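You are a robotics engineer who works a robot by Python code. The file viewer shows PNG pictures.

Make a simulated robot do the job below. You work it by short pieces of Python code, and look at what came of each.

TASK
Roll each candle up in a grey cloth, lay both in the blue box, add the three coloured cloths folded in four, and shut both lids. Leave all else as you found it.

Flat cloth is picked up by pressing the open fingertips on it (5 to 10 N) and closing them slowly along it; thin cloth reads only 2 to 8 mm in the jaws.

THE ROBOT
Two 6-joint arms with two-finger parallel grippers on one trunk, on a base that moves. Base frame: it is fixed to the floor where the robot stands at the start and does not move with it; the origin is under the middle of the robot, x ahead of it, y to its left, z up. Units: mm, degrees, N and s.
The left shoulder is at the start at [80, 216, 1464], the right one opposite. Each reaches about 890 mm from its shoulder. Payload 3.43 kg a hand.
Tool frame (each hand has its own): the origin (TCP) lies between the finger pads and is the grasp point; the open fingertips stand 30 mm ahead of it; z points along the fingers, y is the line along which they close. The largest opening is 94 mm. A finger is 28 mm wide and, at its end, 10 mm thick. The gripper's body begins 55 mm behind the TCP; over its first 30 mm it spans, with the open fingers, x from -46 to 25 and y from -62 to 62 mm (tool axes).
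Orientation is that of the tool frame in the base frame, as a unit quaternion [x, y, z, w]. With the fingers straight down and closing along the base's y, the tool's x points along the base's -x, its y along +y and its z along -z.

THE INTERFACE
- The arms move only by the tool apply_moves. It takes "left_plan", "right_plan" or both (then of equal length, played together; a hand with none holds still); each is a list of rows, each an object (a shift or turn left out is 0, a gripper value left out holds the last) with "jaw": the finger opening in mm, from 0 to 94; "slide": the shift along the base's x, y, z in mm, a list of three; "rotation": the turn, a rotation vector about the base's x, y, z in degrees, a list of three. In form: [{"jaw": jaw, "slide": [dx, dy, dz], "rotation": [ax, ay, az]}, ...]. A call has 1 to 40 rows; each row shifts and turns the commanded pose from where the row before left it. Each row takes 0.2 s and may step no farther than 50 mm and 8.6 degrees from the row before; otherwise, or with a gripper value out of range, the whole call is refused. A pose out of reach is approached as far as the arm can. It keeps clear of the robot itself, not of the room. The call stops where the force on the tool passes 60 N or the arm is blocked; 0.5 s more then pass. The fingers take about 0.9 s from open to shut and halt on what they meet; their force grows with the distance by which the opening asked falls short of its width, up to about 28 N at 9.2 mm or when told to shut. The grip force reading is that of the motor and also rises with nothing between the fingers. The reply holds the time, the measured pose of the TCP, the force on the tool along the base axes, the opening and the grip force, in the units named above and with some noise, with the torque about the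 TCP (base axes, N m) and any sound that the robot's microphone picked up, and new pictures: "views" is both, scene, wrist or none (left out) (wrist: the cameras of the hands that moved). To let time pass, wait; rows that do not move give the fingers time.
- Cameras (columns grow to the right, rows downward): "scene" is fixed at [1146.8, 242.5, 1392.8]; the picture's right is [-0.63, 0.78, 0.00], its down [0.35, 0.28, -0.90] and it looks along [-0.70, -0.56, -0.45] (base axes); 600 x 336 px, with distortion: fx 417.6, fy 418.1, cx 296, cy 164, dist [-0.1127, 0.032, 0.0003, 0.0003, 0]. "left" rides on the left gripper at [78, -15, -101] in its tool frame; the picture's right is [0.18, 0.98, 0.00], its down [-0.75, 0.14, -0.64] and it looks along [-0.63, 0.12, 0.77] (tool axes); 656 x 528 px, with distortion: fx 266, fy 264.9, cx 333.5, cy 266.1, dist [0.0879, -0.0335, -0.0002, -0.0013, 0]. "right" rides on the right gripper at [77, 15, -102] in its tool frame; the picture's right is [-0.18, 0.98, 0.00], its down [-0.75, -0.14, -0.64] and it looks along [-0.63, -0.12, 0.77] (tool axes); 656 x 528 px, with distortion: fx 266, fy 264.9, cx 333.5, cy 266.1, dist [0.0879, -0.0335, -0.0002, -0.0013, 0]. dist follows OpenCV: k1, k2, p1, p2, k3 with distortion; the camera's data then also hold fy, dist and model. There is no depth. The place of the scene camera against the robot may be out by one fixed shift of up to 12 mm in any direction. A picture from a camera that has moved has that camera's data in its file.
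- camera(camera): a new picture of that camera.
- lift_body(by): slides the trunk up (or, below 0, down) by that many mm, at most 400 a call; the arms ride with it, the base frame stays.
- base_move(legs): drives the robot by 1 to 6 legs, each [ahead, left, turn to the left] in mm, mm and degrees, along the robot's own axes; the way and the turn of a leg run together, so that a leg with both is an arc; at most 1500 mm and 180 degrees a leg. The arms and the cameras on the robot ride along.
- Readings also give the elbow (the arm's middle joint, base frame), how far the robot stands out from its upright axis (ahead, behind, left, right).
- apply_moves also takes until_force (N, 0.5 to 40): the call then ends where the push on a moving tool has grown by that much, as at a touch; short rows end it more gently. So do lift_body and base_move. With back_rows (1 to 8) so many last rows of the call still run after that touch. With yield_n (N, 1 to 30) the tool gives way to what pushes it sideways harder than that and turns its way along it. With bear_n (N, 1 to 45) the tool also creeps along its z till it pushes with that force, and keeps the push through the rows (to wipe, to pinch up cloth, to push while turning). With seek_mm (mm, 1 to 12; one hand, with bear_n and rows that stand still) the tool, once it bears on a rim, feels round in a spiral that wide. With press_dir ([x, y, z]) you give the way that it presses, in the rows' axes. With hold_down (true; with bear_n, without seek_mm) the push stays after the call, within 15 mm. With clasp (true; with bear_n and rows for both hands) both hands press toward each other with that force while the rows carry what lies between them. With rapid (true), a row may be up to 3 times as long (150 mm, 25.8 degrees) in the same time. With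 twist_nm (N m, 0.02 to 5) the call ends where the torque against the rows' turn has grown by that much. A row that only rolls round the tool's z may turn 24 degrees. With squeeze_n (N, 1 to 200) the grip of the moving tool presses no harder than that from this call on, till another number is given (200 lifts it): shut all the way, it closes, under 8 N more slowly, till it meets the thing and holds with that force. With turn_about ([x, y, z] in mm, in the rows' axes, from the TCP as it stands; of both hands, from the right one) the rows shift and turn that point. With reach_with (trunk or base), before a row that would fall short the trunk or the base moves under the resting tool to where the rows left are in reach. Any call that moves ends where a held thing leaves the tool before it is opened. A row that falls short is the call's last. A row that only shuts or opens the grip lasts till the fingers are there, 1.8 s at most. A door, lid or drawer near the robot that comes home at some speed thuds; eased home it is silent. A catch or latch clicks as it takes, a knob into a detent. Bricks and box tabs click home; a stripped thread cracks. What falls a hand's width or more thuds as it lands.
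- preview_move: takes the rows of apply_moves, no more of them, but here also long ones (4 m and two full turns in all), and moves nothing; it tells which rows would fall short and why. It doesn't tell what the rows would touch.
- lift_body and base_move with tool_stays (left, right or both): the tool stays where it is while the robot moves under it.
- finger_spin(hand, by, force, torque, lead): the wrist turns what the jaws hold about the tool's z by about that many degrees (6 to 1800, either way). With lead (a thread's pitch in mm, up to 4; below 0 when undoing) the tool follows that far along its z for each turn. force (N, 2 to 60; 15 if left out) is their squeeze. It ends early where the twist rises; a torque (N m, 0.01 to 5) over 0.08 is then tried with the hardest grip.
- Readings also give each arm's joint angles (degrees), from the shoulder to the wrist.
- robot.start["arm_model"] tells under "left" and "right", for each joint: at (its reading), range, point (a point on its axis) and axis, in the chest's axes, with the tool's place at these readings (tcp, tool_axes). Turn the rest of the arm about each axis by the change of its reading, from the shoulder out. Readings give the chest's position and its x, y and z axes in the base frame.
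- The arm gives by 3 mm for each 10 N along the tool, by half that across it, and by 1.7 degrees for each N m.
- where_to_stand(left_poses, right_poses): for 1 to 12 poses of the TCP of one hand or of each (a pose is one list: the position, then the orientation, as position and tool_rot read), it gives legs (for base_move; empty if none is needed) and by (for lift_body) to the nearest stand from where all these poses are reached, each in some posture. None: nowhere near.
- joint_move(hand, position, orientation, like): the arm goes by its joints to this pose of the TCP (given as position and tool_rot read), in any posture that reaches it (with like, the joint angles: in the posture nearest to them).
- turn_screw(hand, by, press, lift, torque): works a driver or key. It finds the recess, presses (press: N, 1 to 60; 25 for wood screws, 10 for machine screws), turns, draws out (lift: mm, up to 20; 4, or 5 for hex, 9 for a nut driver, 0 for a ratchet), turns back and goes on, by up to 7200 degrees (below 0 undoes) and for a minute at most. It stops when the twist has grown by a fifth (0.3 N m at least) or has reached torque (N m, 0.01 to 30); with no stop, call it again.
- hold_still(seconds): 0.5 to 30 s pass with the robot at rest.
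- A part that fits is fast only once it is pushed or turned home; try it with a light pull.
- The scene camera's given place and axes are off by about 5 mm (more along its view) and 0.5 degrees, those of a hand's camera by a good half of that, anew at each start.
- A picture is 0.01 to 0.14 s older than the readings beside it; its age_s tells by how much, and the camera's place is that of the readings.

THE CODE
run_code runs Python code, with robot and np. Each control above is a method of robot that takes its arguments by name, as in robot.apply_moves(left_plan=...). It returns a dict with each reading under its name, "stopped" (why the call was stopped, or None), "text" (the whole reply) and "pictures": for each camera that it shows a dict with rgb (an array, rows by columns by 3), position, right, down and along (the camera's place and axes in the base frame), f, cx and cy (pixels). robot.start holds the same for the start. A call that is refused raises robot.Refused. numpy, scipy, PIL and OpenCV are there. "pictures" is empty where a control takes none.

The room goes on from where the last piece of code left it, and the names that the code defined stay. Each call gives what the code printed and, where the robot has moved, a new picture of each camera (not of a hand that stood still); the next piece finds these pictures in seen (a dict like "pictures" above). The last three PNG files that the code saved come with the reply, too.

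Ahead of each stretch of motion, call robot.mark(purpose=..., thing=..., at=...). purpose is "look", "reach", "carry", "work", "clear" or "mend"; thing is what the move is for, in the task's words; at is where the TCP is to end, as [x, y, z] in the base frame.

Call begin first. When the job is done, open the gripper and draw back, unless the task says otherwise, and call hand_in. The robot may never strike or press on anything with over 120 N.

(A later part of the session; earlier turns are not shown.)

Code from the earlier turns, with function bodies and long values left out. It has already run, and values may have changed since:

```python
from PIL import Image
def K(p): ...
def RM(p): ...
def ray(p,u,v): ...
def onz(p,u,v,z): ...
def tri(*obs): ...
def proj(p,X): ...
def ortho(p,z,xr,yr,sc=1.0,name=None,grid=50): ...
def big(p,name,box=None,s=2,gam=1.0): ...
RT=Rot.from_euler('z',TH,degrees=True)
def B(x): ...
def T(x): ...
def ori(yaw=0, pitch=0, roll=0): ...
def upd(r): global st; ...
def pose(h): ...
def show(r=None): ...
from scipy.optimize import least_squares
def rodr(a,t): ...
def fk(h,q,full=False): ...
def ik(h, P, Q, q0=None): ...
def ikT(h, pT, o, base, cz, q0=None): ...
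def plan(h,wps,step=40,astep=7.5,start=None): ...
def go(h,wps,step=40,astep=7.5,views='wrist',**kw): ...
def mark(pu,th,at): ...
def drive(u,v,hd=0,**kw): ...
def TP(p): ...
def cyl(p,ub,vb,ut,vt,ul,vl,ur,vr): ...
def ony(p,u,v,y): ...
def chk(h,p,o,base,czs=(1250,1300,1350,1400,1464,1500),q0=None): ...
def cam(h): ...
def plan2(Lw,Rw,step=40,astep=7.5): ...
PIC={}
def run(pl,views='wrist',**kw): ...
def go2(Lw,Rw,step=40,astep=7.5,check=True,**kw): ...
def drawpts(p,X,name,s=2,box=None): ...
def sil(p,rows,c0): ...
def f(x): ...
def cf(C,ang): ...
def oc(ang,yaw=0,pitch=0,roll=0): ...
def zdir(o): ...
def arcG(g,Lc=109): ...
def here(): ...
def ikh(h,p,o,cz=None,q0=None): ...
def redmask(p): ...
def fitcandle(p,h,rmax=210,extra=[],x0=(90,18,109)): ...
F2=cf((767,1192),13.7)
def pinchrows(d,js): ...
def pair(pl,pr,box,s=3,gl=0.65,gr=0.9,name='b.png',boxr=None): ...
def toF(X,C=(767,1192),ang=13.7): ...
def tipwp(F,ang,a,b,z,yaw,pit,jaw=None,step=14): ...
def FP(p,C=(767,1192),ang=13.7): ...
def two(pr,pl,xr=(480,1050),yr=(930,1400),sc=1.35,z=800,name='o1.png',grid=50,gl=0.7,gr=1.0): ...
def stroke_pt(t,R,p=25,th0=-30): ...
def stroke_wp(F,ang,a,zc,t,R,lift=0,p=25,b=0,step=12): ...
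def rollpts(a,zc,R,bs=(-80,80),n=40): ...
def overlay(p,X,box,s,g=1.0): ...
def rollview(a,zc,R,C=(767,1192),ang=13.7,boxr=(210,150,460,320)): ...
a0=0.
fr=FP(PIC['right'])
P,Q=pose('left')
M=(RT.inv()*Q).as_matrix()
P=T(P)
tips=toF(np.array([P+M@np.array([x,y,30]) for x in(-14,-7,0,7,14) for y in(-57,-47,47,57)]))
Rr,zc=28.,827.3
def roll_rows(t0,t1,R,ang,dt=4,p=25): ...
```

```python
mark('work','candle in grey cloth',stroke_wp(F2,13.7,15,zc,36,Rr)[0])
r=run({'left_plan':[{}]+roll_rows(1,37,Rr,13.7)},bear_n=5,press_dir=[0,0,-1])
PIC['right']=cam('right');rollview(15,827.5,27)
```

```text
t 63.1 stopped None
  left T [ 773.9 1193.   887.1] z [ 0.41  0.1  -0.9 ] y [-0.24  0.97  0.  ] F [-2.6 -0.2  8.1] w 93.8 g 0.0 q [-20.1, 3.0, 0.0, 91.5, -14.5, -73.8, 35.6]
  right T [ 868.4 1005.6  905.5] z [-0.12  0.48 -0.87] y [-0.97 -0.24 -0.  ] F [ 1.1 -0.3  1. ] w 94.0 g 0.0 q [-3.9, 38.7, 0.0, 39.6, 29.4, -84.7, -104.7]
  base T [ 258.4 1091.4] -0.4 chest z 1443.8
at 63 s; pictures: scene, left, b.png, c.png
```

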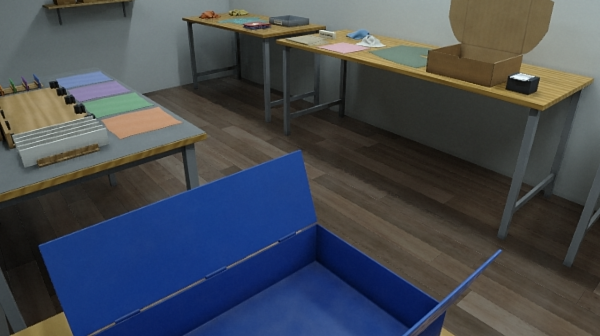

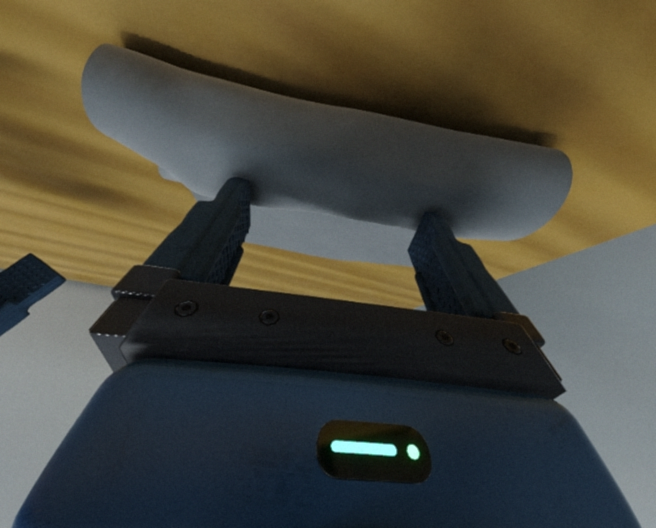

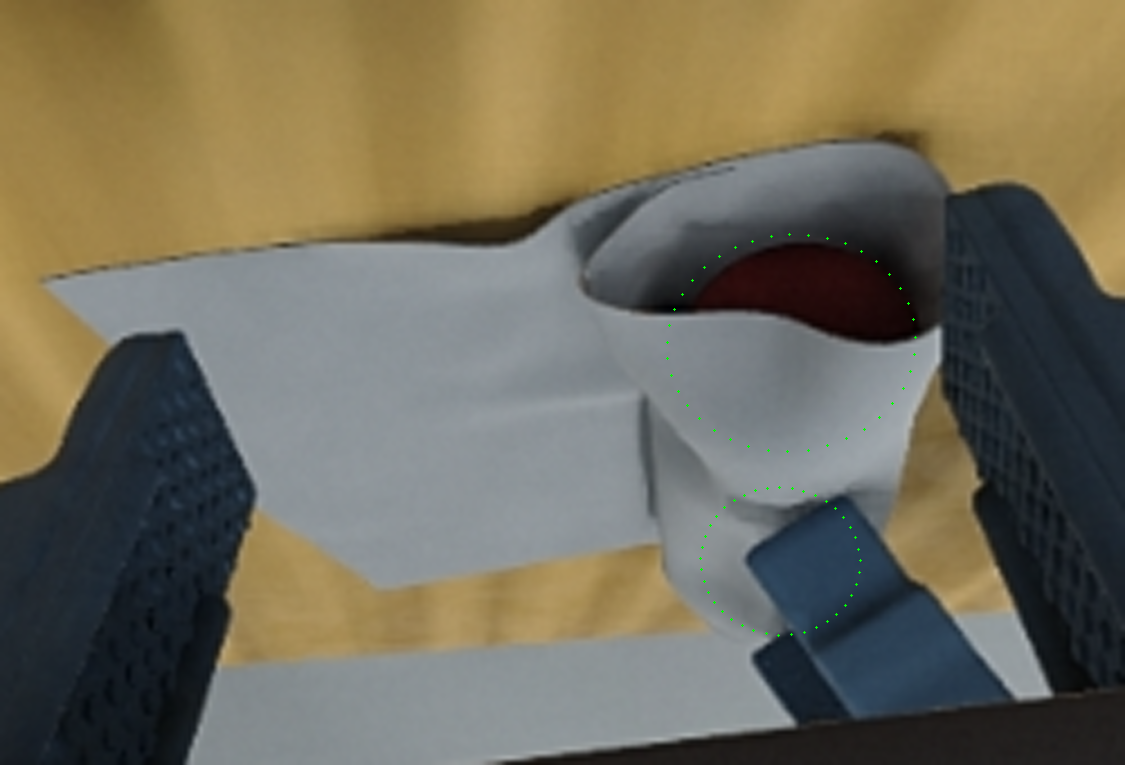

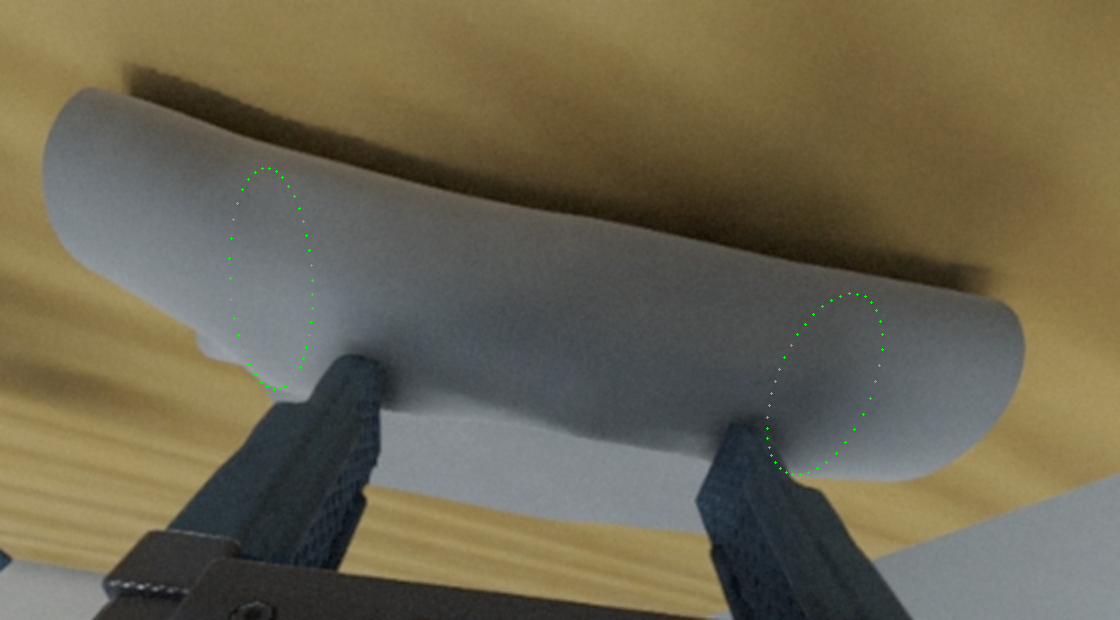

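```python
r=run({'left_plan':roll_rows(37,61,Rr,13.7)},bear_n=5,press_dir=[0,0,-1],views='none')
PIC['right']=cam('right');Image.fromarray(overlay(FP(PIC['right']),rollpts(37,827.5,27),(210,150,460,320),4)).save('d.png')
a1=37
p_=T(pose('left')[0]); w=stroke_wp(F2,13.7,a1,zc,4,Rr,10)
r=go2([(p_+[0,0,20],None,None,20),(w[0]+[12,3,10],None,None,25),w],None)
PIC['right']=cam('right');rollview(a1,827.5,27)
```

```text
t 64.7 stopped None
  left T [ 820.6 1204.7  883.1] z [ 0.41  0.1  -0.9 ] y [-0.24  0.97  0.  ] F [-1.  -0.5  3.3] w 93.8 g 0.1 q [-16.5, 9.6, 0.0, 82.7, -13.4, -70.8, 32.6]
  right T [ 869.2 1005.9  905. ] z [-0.11  0.48 -0.87] y [-0.97 -0.24 -0.  ] F [ 1.2 -0.2  1.1] w 94.0 g 0.1 q [-3.9, 38.6, 0.0, 39.7, 29.4, -84.7, -104.7]
  base T [ 258.4 1091.4] -0.4 chest z 1443.7
t 66.5 stopped None
  left T [ 767.9 1193.   884.1] z [ 0.41  0.1  -0.91] y [-0.23  0.97 -0.  ] F [-0.8 -0.1  0.4] w 93.8 g 0.1 q [-20.3, 2.2, 0.0, 92.2, -14.1, -73.9, 35.4]
  right T [ 869.1 1005.8  905. ] z [-0.11  0.48 -0.87] y [-0.97 -0.24 -0.  ] F [-0.  -1.4  1.2] w 94.0 g 0.1 q [-3.9, 38.7, 0.0, 39.6, 29.4, -84.7, -104.7]
  base T [ 258.4 1091.4] -0.4 chest z 1443.8
at 66 s; pictures: scene, left, d.png, b.png, c.png
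```

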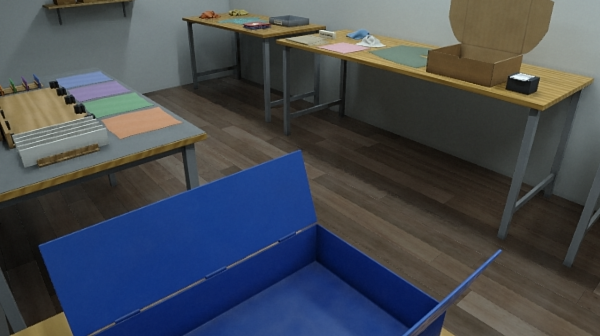

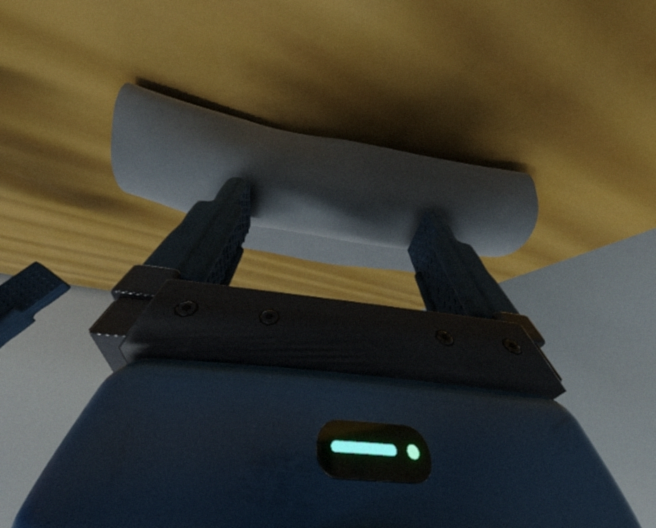

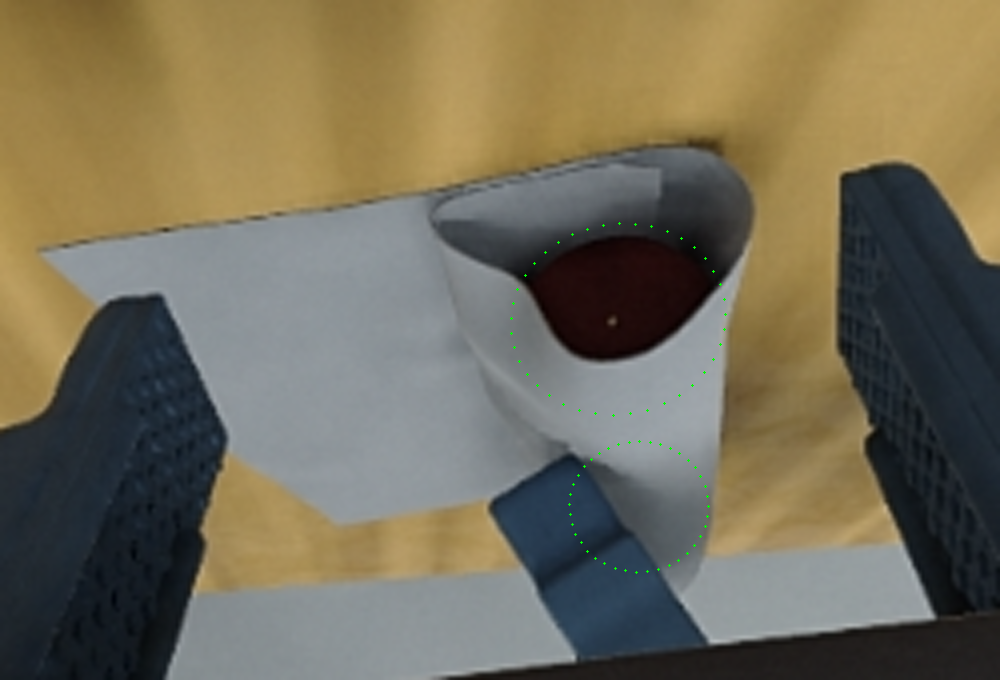

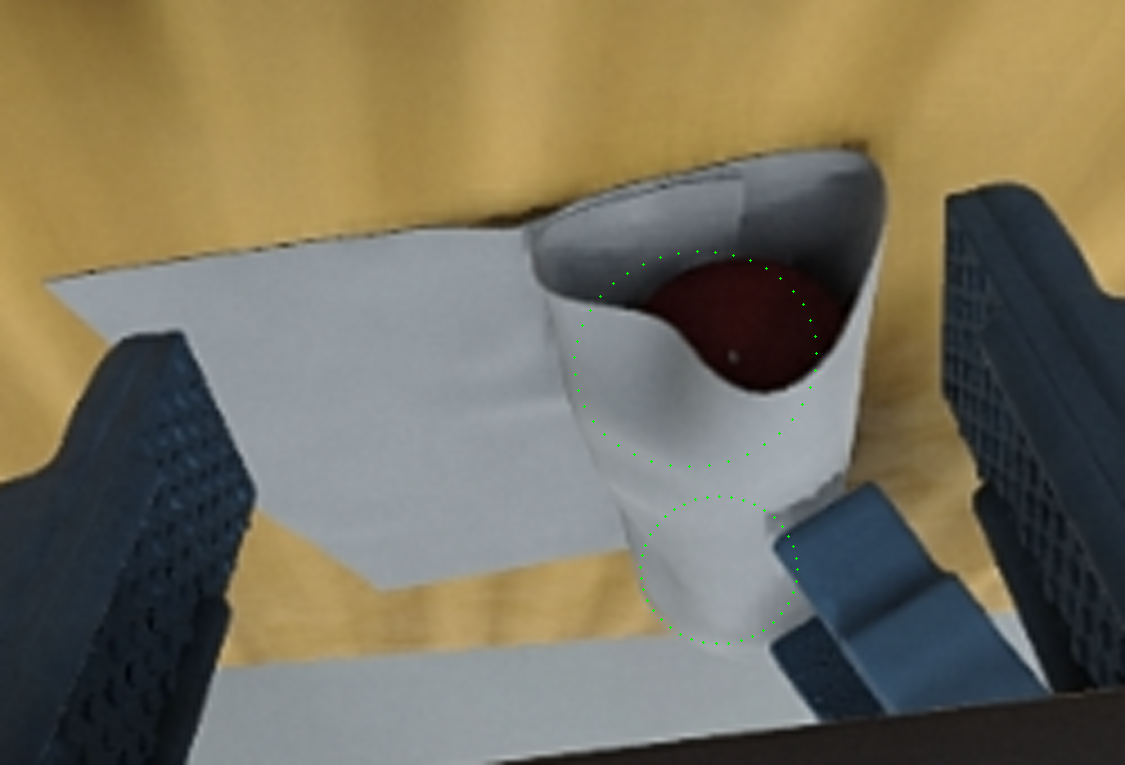

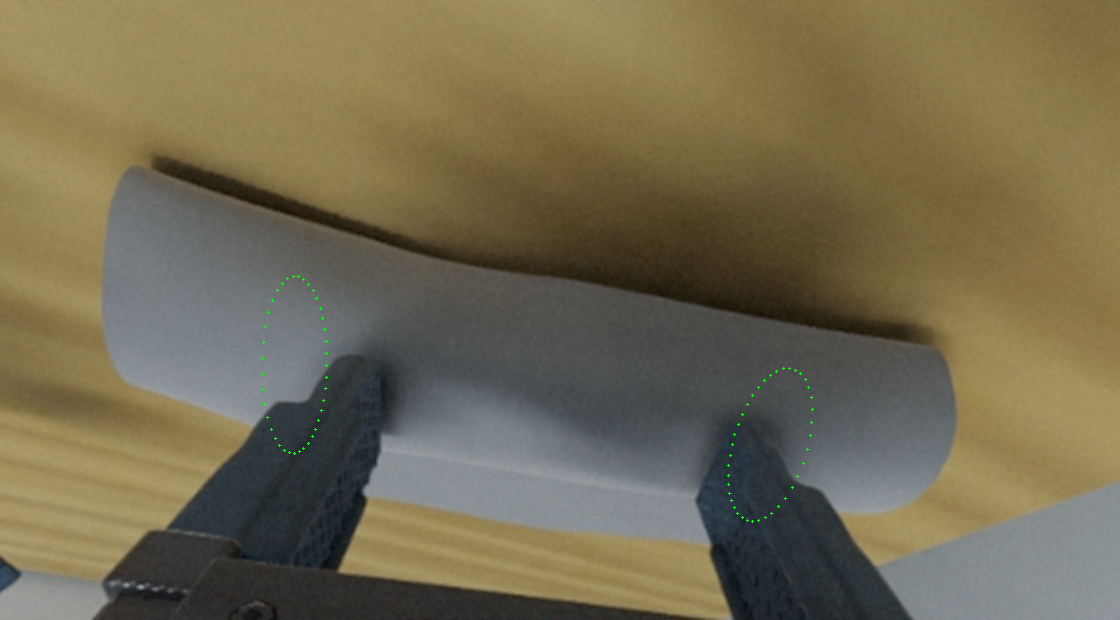

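```python
def stroke(F,ang,a,zc,R,t0=4,t1=60,h='left',b=0):
    w=stroke_wp(F,ang,a,zc,t0,R,1.0,step=8,b=b)
    mark('work','candle in grey cloth',stroke_wp(F,ang,a+t1-t0,zc,t1,R,b=b)[0])
    pl_=plan2([w],None) if h=='left' else plan2(None,[w])
    r=upd(robot.apply_moves(**pl_))
    r=run({h+'_plan':[{}]*2+roll_rows(t0,t1,R,ang,dt=5)},bear_n=5,press_dir=[0,0,-1],views='none')
    print('z off',(T(pose(h)[0])-stroke_wp(F,ang,a+t1-t0,zc,t1,R,b=b)[0]).round(1))
def swing(F,ang,a,zc,R,h='left',b=0):
    p_=T(pose(h)[0]); w=stroke_wp(F,ang,a,zc,4,R,12,b=b); fw=F(1,0,0)-F(0,0,0)
    W=[(p_+fw*8+[0,0,8],None,None,20),(p_+fw*2+[0,0,22],None,None,25),(w[0]+fw*12+[0,0,9],None,None,30),w]
    return go2(W,None) if h=='left' else go2(None,W)
stroke(F2,13.7,27,828,28.5)
swing(F2,13.7,80,828,28.5)
PIC['right']=cam('right');rollview(80,828,27)
```

```text
t 70.6 stopped None
  left T [ 864.  1214.8  884.5] z [ 0.41  0.1  -0.91] y [-0.24  0.97  0.  ] F [ 0.1 -0.2  2.3] w 93.8 g 0.1 q [-13.6, 16.3, 0.0, 73.9, -12.4, -68.1, 30.2]
  right T [ 869.3 1005.7  904.9] z [-0.12  0.48 -0.87] y [-0.97 -0.24 -0.  ] F [ 0.9 -1.7  0.6] w 94.0 g 0.0 q [-3.9, 38.6, 0.0, 39.7, 29.4, -84.7, -104.7]
  base T [ 258.5 1091.4] -0.4 chest z 1443.7
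z off [ 0.8 -0.7 -0.1]
t 72.0 stopped None
  left T [ 808.5 1202.5  886.1] z [ 0.41  0.1  -0.91] y [-0.24  0.97 -0.  ] F [-0.7 -1.4  0.1] w 93.8 g 0.0 q [-17.2, 7.9, 0.0, 85.6, -13.4, -72.2, 33.2]
  right T [ 869.3 1005.8  905. ] z [-0.11  0.48 -0.87] y [-0.97 -0.24 -0.  ] F [ 1.1 -1.8  0.3] w 94.0 g 0.0 q [-3.9, 38.7, 0.0, 39.6, 29.4, -84.7, -104.7]
  base T [ 258.5 1091.4] -0.4 chest z 1443.8
at 72 s; pictures: scene, left, b.png, c.png
```

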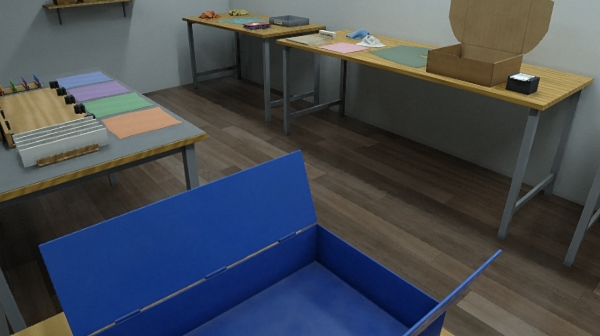

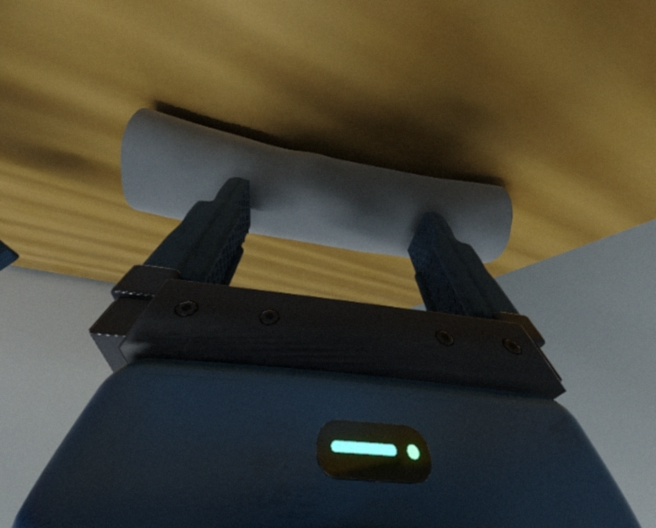

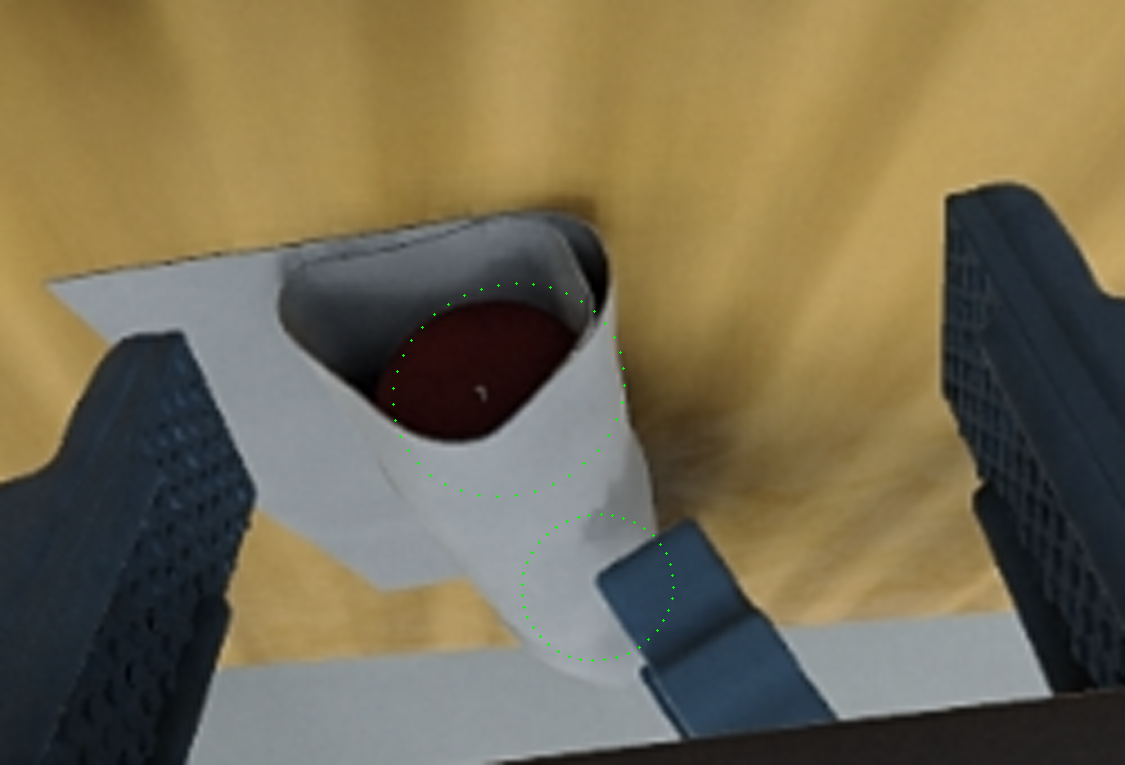

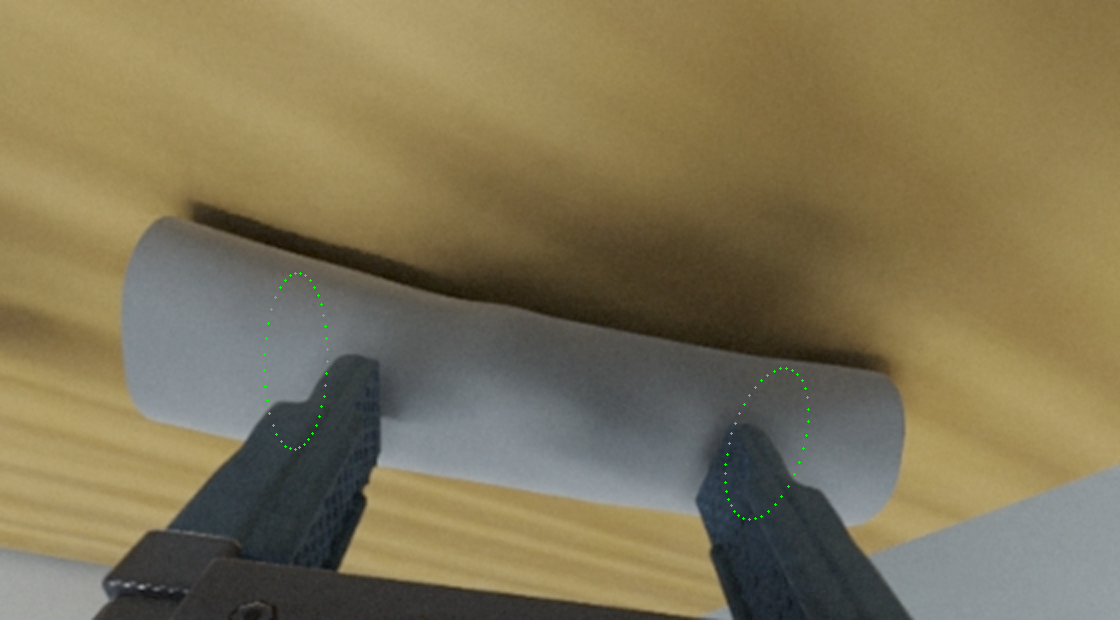

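```python
stroke(F2,13.7,85,828.5,29)
swing(F2,13.7,141,828.5,29)
PIC['right']=cam('right');rollview(141,828,27)
```

```text
t 76.1 stopped None
  left T [ 921.2 1229.2  885.3] z [ 0.41  0.1  -0.9 ] y [-0.23  0.97 -0.  ] F [ 0.4 -0.2  2.7] w 93.8 g 0.1 q [-10.4, 26.4, 0.0, 58.7, -11.3, -62.3, 27.4]
  right T [ 869.3 1005.7  904.9] z [-0.11  0.48 -0.87] y [-0.97 -0.24 -0.  ] F [ 0.4 -1.   0.3] w 94.0 g 0.1 q [-3.9, 38.6, 0.0, 39.7, 29.4, -84.7, -104.7]
  base T [ 258.5 1091.4] -0.4 chest z 1443.7
z off [ 1.7  0.1 -0.6]
t 77.7 stopped None
  left T [ 867.  1216.8  887.2] z [ 0.41  0.1  -0.91] y [-0.24  0.97  0.  ] F [ 0.2 -0.2  0.8] w 93.8 g 0.1 q [-13.3, 16.8, 0.0, 73.6, -12.2, -68.4, 29.8]
  right T [ 869.  1005.8  905.2] z [-0.12  0.48 -0.87] y [-0.97 -0.24 -0.  ] F [ 0.7 -1.3  0.8] w 94.0 g 0.1 q [-3.9, 38.7, 0.0, 39.6, 29.4, -84.7, -104.7]
  base T [ 258.4 1091.4] -0.4 chest z 1443.8
at 78 s; pictures: scene, left, b.png, c.png
```

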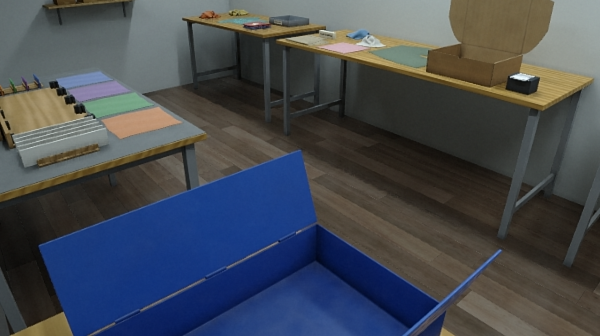

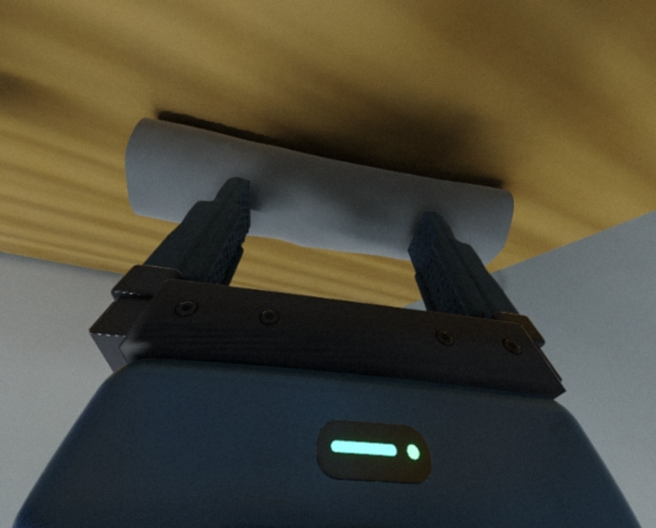

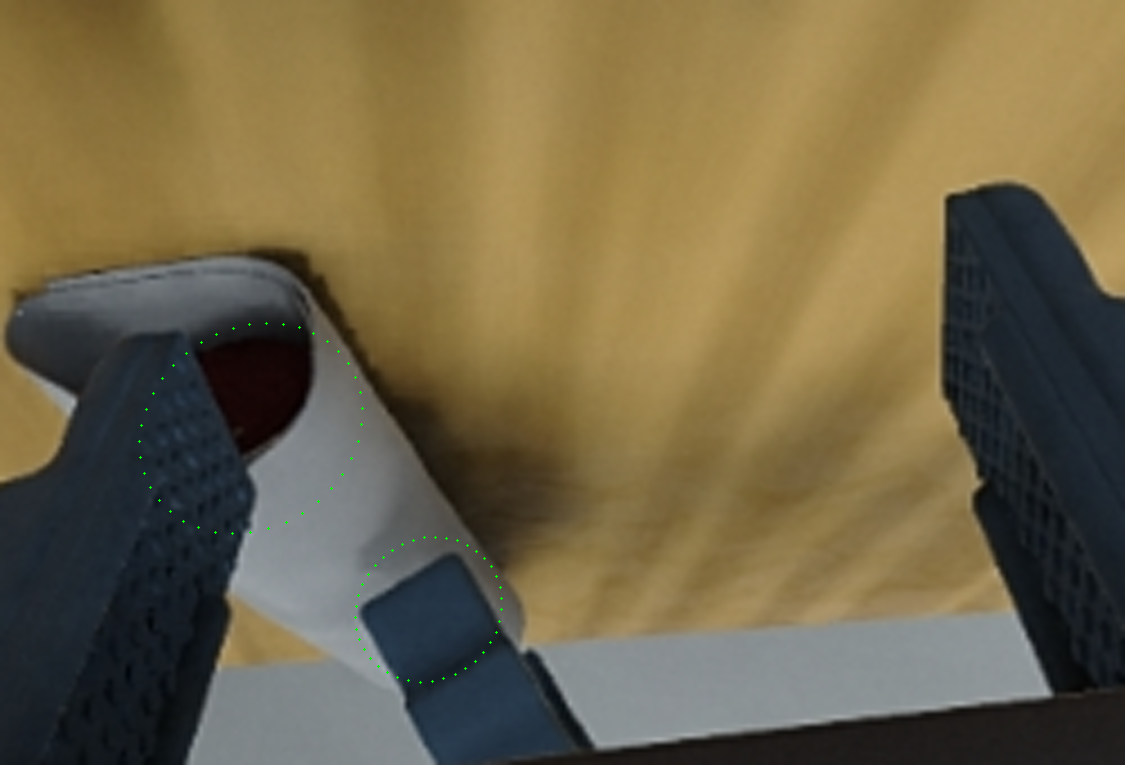

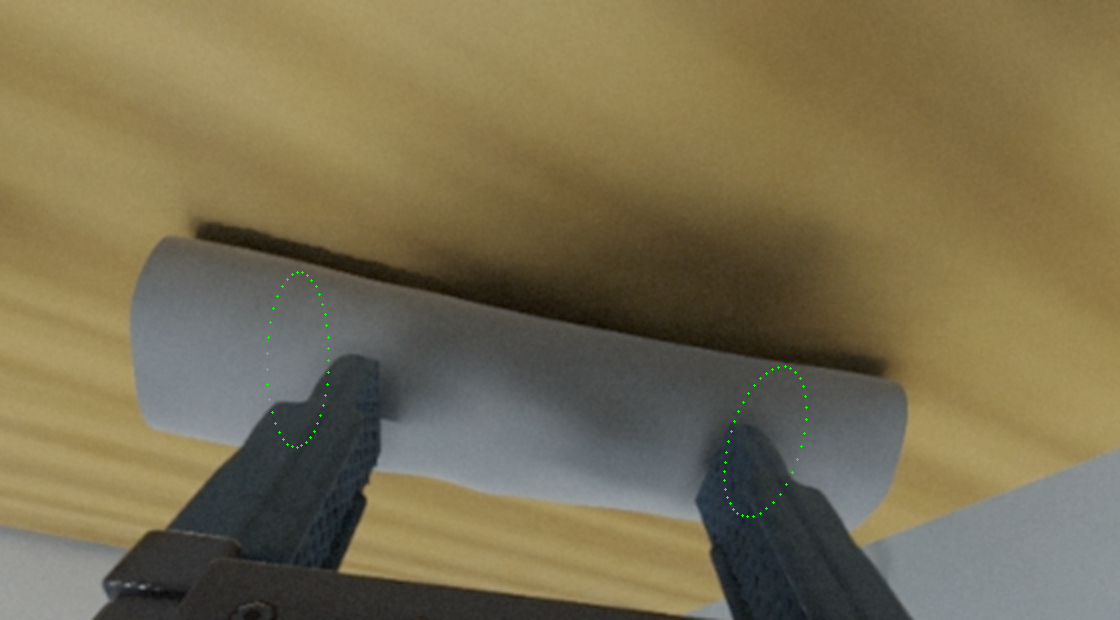

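```python
for cz in(1444,1400,1360): print(cz,ikT('right',[1087,679,920],ori(0,55),(300,880),cz,[0,30,0,60,0,-40,0]))
Lw=[([800,1235,925],oc(7,-30,15),None),([660,1280,915],ori(-90,0,-8),30)]
Rw=[([860,950,945],ori(50,20,18),None),([950,890,985],ori(0,55),None)]
mark('reach','second candle',[992,679,985])
r=go2(Lw,Rw,astep=8)
```

```text
1444 (array([ -1.6,  38.7,   0. ,  30.5,  -5.1, -14.3,   5.8]), 0.0)
1400 (array([ -1.6,  33.3,   0. ,  48.8,  -2.8, -27.2,   3.3]), 0.0)
1360 (array([ -1.6,  31.6,   0. ,  59. ,  -2.2, -35.7,   2.6]), 0.0)
t 81.5 stopped None
  left T [ 659.9 1280.   914.5] z [-0.   -0.14 -0.99] y [ 1. -0. -0.] F [ 0.6 -1.2 -0.7] w 30.1 g 0.1 q [1.3, -5.0, 0.0, 108.5, 8.4, -103.5, -89.2]
  right T [949.9 889.4 984.9] z [ 0.82  0.   -0.57] y [-0.  1.  0.] F [-0.5 -2.5  0.7] w 94.0 g 0.0 q [-2.4, 14.5, 0.0, 82.0, -2.4, -41.3, 3.0]
  base T [ 258.4 1091.4] -0.4 chest z 1443.8
at 81 s; pictures: scene, right, left
```

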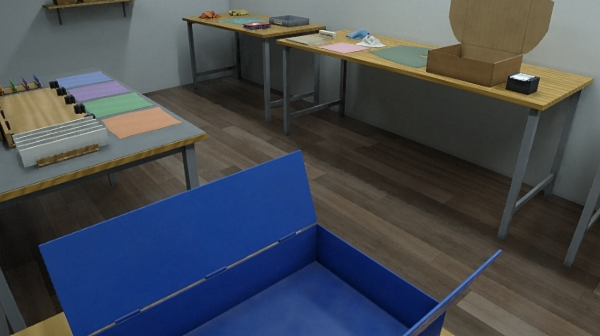

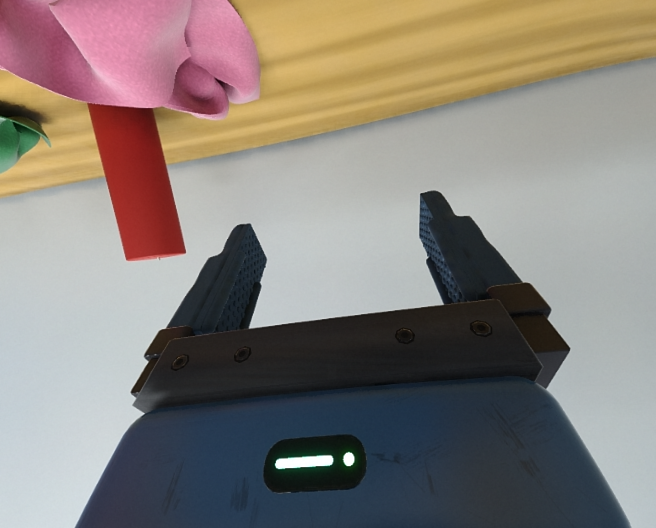

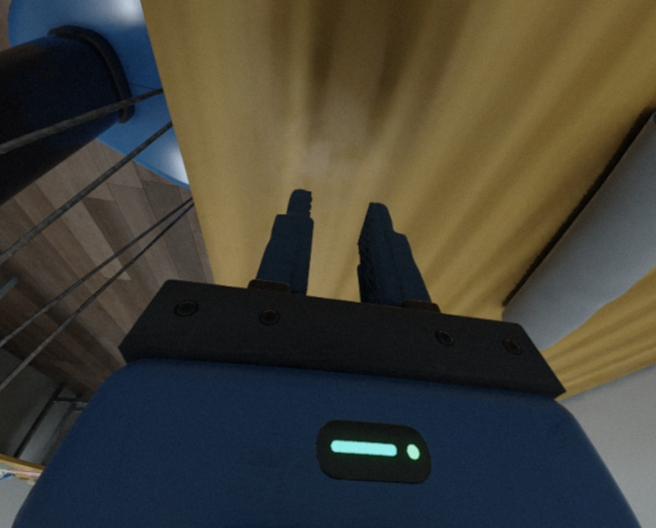

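```python
PR5=PIC['right'];PL5=PIC['left']
r=drive(300,880)
PIC['right']=cam('right');PIC['left']=cam('left');PR6=PIC['right']
pr,pl=PIC['right'],PIC['left']
t=np.linspace(0,2*np.pi,24)
X=np.vstack([np.c_[1100+26*np.cos(t),679+26*np.sin(t),np.full(24,z)] for z in(802,962)])
Image.fromarray(overlay(pr,X,(100,0,656,300),2.2)).save('b.png')
print(tri((pr,*[float(x) for x in proj(pr,[1100,679,964])[0]]),(PR5,158.5,259)))
ortho(pl,800,(500,1050),(650,1200),1.5,'o1.png')
```

```text
t 83.7 stopped None
  left T [ 702.1 1066.9  914.6] z [-0.   -0.13 -0.99] y [ 1.  0. -0.] F [ 0.3 -0.8  0.6] w 30.1 g 0.1 q [1.2, -5.0, 0.0, 108.5, 8.2, -103.6, -89.0]
  right T [992.5 676.7 984.2] z [ 0.82  0.   -0.57] y [-0.01  1.   -0.  ] F [-0.9 -2.9  1.7] w 94.0 g 0.1 q [-2.4, 14.5, 0.0, 82.1, -2.4, -41.4, 2.9]
  base T [297. 877.] -0.2 chest z 1443.8
(array([1103.5,  678.9,  965.1]), [1.4, 1.4])
at 84 s; pictures: scene, right, left, b.png, o1.png
```

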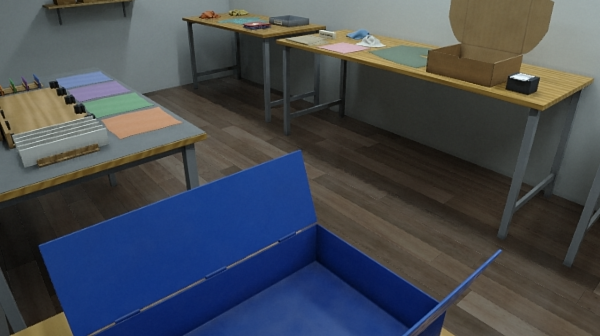

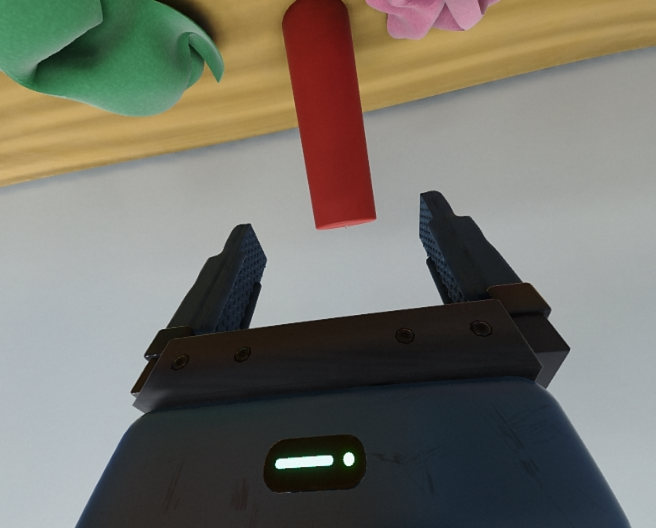

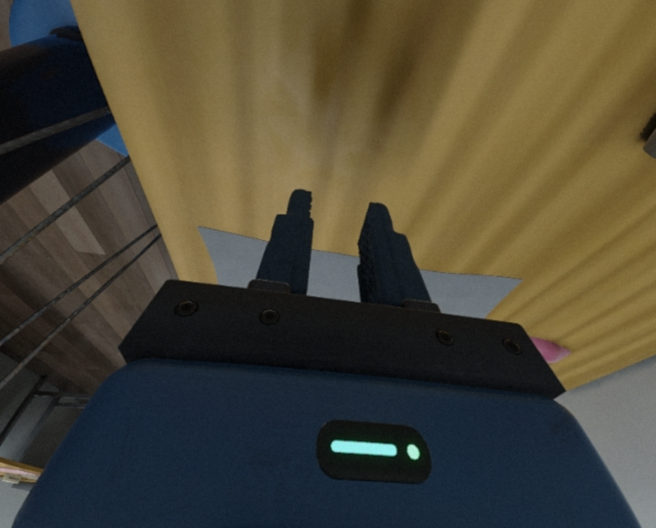

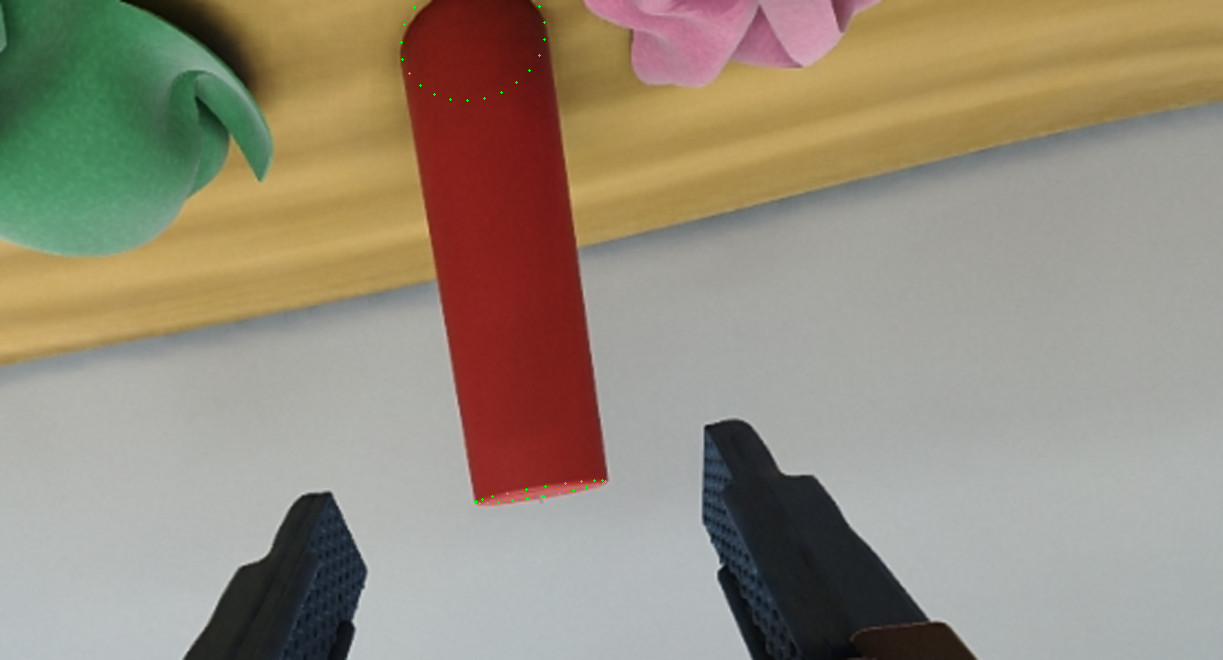

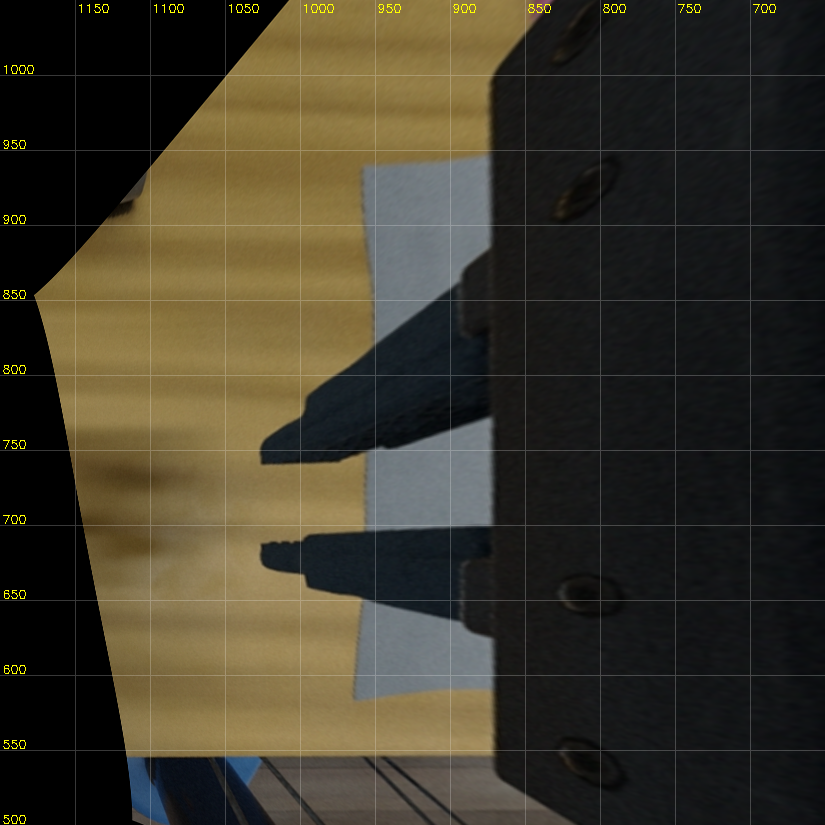

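```python
mark('reach','second candle',[1088,679,920])
r=go2(None,[([1055,679,940],ori(0,55),80,28),([1088,679,920],ori(0,55),None,15),(None,None,0)],views='wrist')
p2=PIC['right']
obs=[(PR6,uv) for uv in sil(PR6,range(30,215,15),lambda v:int(315+(v-20)*.15))]+[(p2,uv) for uv in sil(p2,range(10,200,15),lambda v:int(305+v*.12))]
def f(x):
    res=[]
    for pp,(u,v) in obs:
        o,d=ray(pp,u,v); n=np.array([d[1],-d[0]])/np.hypot(d[0],d[1]); res.append(abs(n@(x[:2]-o[:2]))-x[2])
    return res
x=least_squares(f,[1096,679,27]); print(x.x,np.std(x.fun))
o,d=ray(PR5,90,103); print([ (o+d*(v-o[1])/d[1]).round() for v in(720,740,760)])
```

```text
t 87.0 stopped None
  left T [ 701.8 1068.8  914.4] z [-0.   -0.14 -0.99] y [ 1.  0. -0.] F [-0.4 -1.   0.1] w 30.1 g 0.1 q [1.2, -5.0, 0.0, 108.4, 8.2, -103.6, -89.0]
  right T [1088.   681.3  921.1] z [ 0.82 -0.   -0.57] y [0. 1. 0.] F [ 1.5 -1.7  3.1] w 57.1 g 28.1 q [-2.4, 39.8, 0.0, 28.7, -8.4, -13.4, 9.5]
  base T [296.9 877.4] -0.2 chest z 1443.8
[1101.1253704   679.13602673   26.50004927] 0.4555894939365172
[array([1021.,  720.,  850.]), array([999., 740., 864.]), array([978., 760., 878.])]
at 87 s; pictures: scene, right
```

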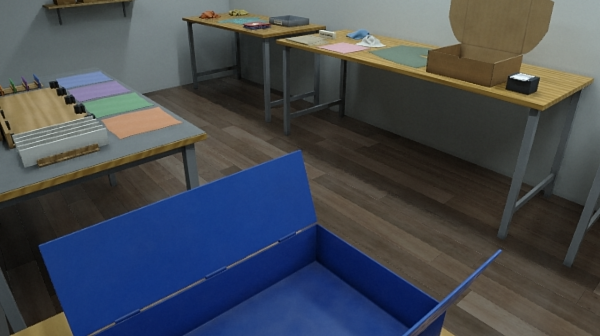

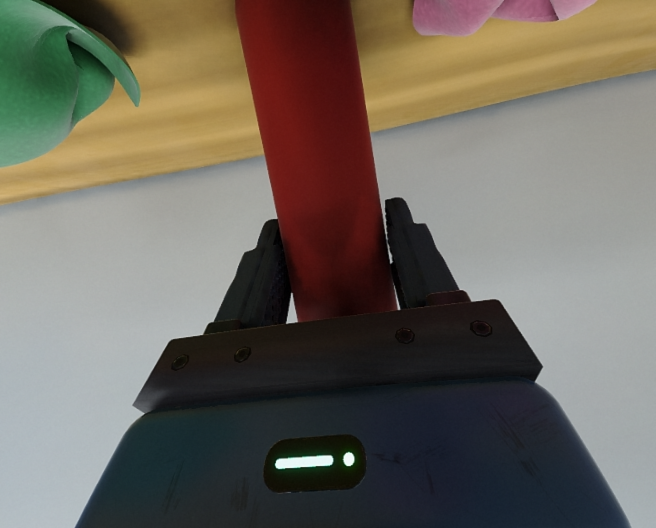

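```python
Lc=111;Gz=16
def candle_wp(g,roll,lift=0,step=14):
    h,v=arcG(g,Lc);o=ori(90,0,roll);return (np.array([726,757+h,802.5+v+lift])-Gz*zdir(o),o,None,step)
w=candle_wp(65,30,25,30)
Rw=[([1080,675,990],ori(0,55),None,28),([1000,665,1012],oc(15,0,55),None),([860,700,1000],oc(55,0,48),None),w]
Lw=[None,None,None,([680,1080,915],ori(-90,0,-12),None)]
mark('carry','second candle',w[0])
r=go2(None,Rw,step=35,astep=7)
G,ax,X=fitcandle(PIC['right'],'right',x0=(35,16,111))
```

```text
t 91.7 stopped None
  left T [ 701.9 1068.7  914.5] z [-0.   -0.14 -0.99] y [ 1.  0. -0.] F [-0.8 -1.8  0.5] w 30.1 g 0.1 q [1.2, -5.0, 0.0, 108.4, 8.2, -103.6, -89.0]
  right T [725.4 771.6 953.3] z [-0.    0.5  -0.86] y [-1. -0.  0.] F [ 0.9 -0.6 -2.1] w 57.1 g 28.2 q [-1.6, -0.7, 0.0, 106.3, 30.9, -102.9, -80.9]
  base T [296.9 877.4] -0.2 chest z 1443.8
fit [ 31.2  20.8 109.5  -1.2] 1.2 G [726.6 782.1 935.3] ax [ 0.   -0.48 -0.88] tilt 61.3 lowest [726.1 752.7 826.6]
at 92 s; pictures: scene, right
```

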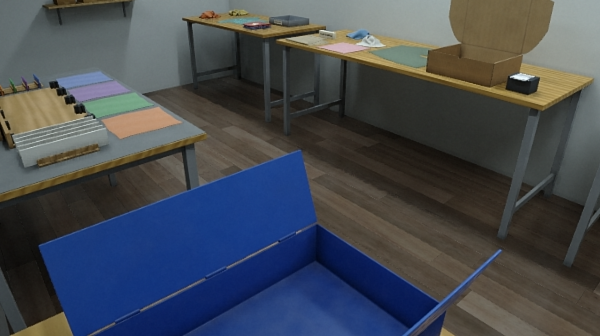

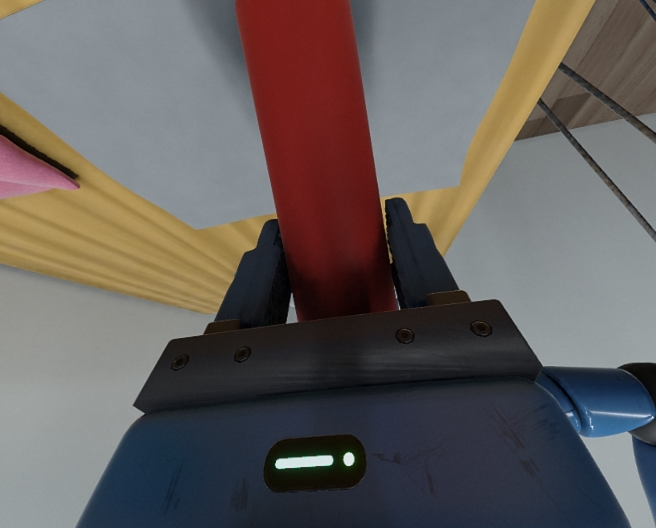

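```python
W=[candle_wp(65,30,4,14)]+[candle_wp(g,30*g/65) for g in(62,50,38,26,14,5)]+[candle_wp(0,0,-0.5,5)]
mark('carry','second candle',W[-1][0])
r=go2(None,W)
G,ax,X=fitcandle(PIC['right'],'right',x0=(0,16,111))
```

```text
t 95.4 stopped None
  left T [ 701.7 1069.   914.4] z [-0.   -0.14 -0.99] y [ 1.  0. -0.] F [-0.7 -1.9  0.5] w 30.1 g 0.1 q [1.2, -5.0, 0.0, 108.4, 8.2, -103.5, -89.0]
  right T [726.  867.8 844.3] z [ 0.   -0.01 -1.  ] y [-1. -0. -0.] F [ 1.6 -0.1  2.5] w 57.4 g 28.0 q [-31.1, 8.3, 0.0, 81.0, -0.4, -89.3, -59.3]
  base T [296.9 877.4] -0.2 chest z 1443.8
fit [3.200e+00 9.100e+00 1.133e+02 1.000e-01] 0.65 G [725.9 867.7 835.2] ax [ 0.   -1.   -0.05] tilt 2.8 lowest [726.  755.8 803.4]
at 95 s; pictures: scene, right
```

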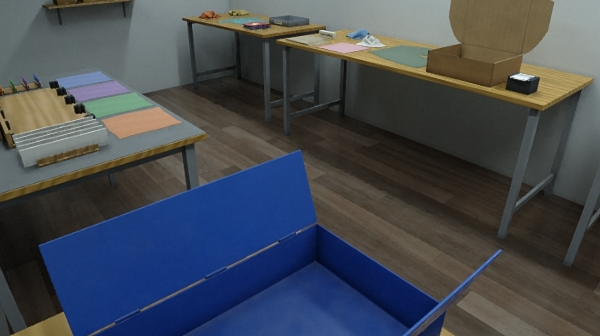

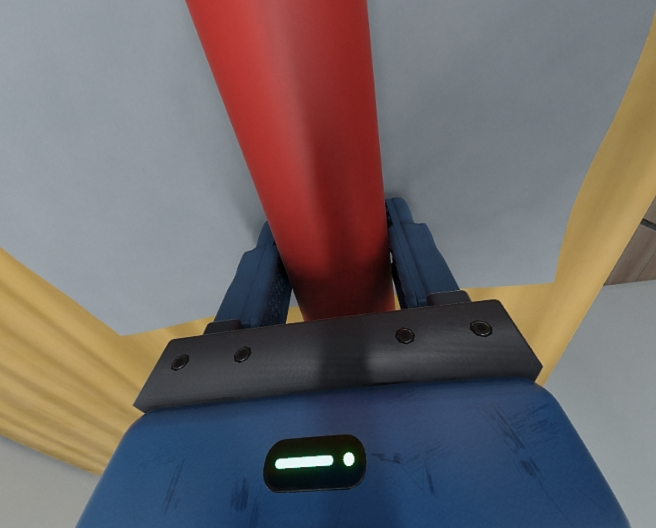

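```python
r=run({'right_plan':[dict(slide=[0,0,-2])]*3},until_force=5,views='wrist')
G,ax,X=fitcandle(PIC['right'],'right',x0=(0,12,111))
F1=cf((768,837),0)
pR=T(pose('right')[0])
mark('clear','second candle',pR+[0,0,55])
r=go2(None,[(None,None,64),(None,None,80),(pR+[0,0,58],None,None,25)],views='none')
mark('reach','second grey cloth',F1(-152,-65,862))
Lw=[([670,1020,900],ori(-90,0,-5),31),(F1(-152,65,862),ori(-90),31)]
Rw=[([660,800,900],ori(90),45),(F1(-152,-65,862),ori(90),31)]
r=go2(Lw,Rw,step=35)
pr,pl=PIC['right'],PIC['left']
two(FP(pr,(768,837),0),FP(pl,(768,837),0),(-220,60),(-150,160),2.2,z=801,grid=25)
```

```text
t 96.3 stopped None
  left T [ 701.7 1069.   914.4] z [-0.   -0.14 -0.99] y [ 1.  0. -0.] F [-0.6 -1.7  0.5] w 30.1 g 0.1 q [1.2, -5.0, 0.0, 108.4, 8.2, -103.6, -89.0]
  right T [726.2 867.9 838.8] z [ 0. -0. -1.] y [-1. -0. -0.] F [ 1.2 -0.7  1.8] w 57.4 g 27.4 q [-31.1, 8.4, 0.0, 79.8, -0.3, -88.3, -59.3]
  base T [296.9 877.4] -0.2 chest z 1443.8
fit [  0.7   8.3 111.8   0.4] 0.62 G [725.8 867.9 830.5] ax [ 0.   -1.   -0.01] tilt 0.4 lowest [725.9 756.3 803.4]
t 98.8 stopped None
  left T [ 701.8 1068.8  914.5] z [-0.   -0.14 -0.99] y [ 1.  0. -0.] F [-0.6 -2.   0.6] w 30.1 g 0.1 q [1.2, -5.0, 0.0, 108.4, 8.2, -103.6, -89.0]
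  right T [725.9 867.4 895.5] z [ 0. -0. -1.] y [-1. -0. -0.] F [ 0.3 -1.8 -0.5] w 79.5 g 0.1 q [-31.1, 7.8, 0.0, 90.8, -0.3, -98.7, -59.4]
  base T [296.9 877.4] -0.2 chest z 1443.8
t 101.3 stopped None
  left T [615.8 902.5 862.3] z [ 0. -0. -1.] y [1. 0. 0.] F [ 0.1 -1.   1.3] w 30.1 g 0.1 q [-38.3, -8.6, 0.0, 102.9, 0.2, -94.2, -51.4]
  right T [615.9 771.7 861.9] z [ 0. -0. -1.] y [-1.  0. -0.] F [ 1.4 -1.3  0.3] w 30.8 g 0.1 q [-25.5, -14.7, 0.0, 108.4, -0.2, -93.5, -64.6]
  base T [297.  877.3] -0.2 chest z 1443.8
at 101 s; pictures: scene, right, left, o1.png
```

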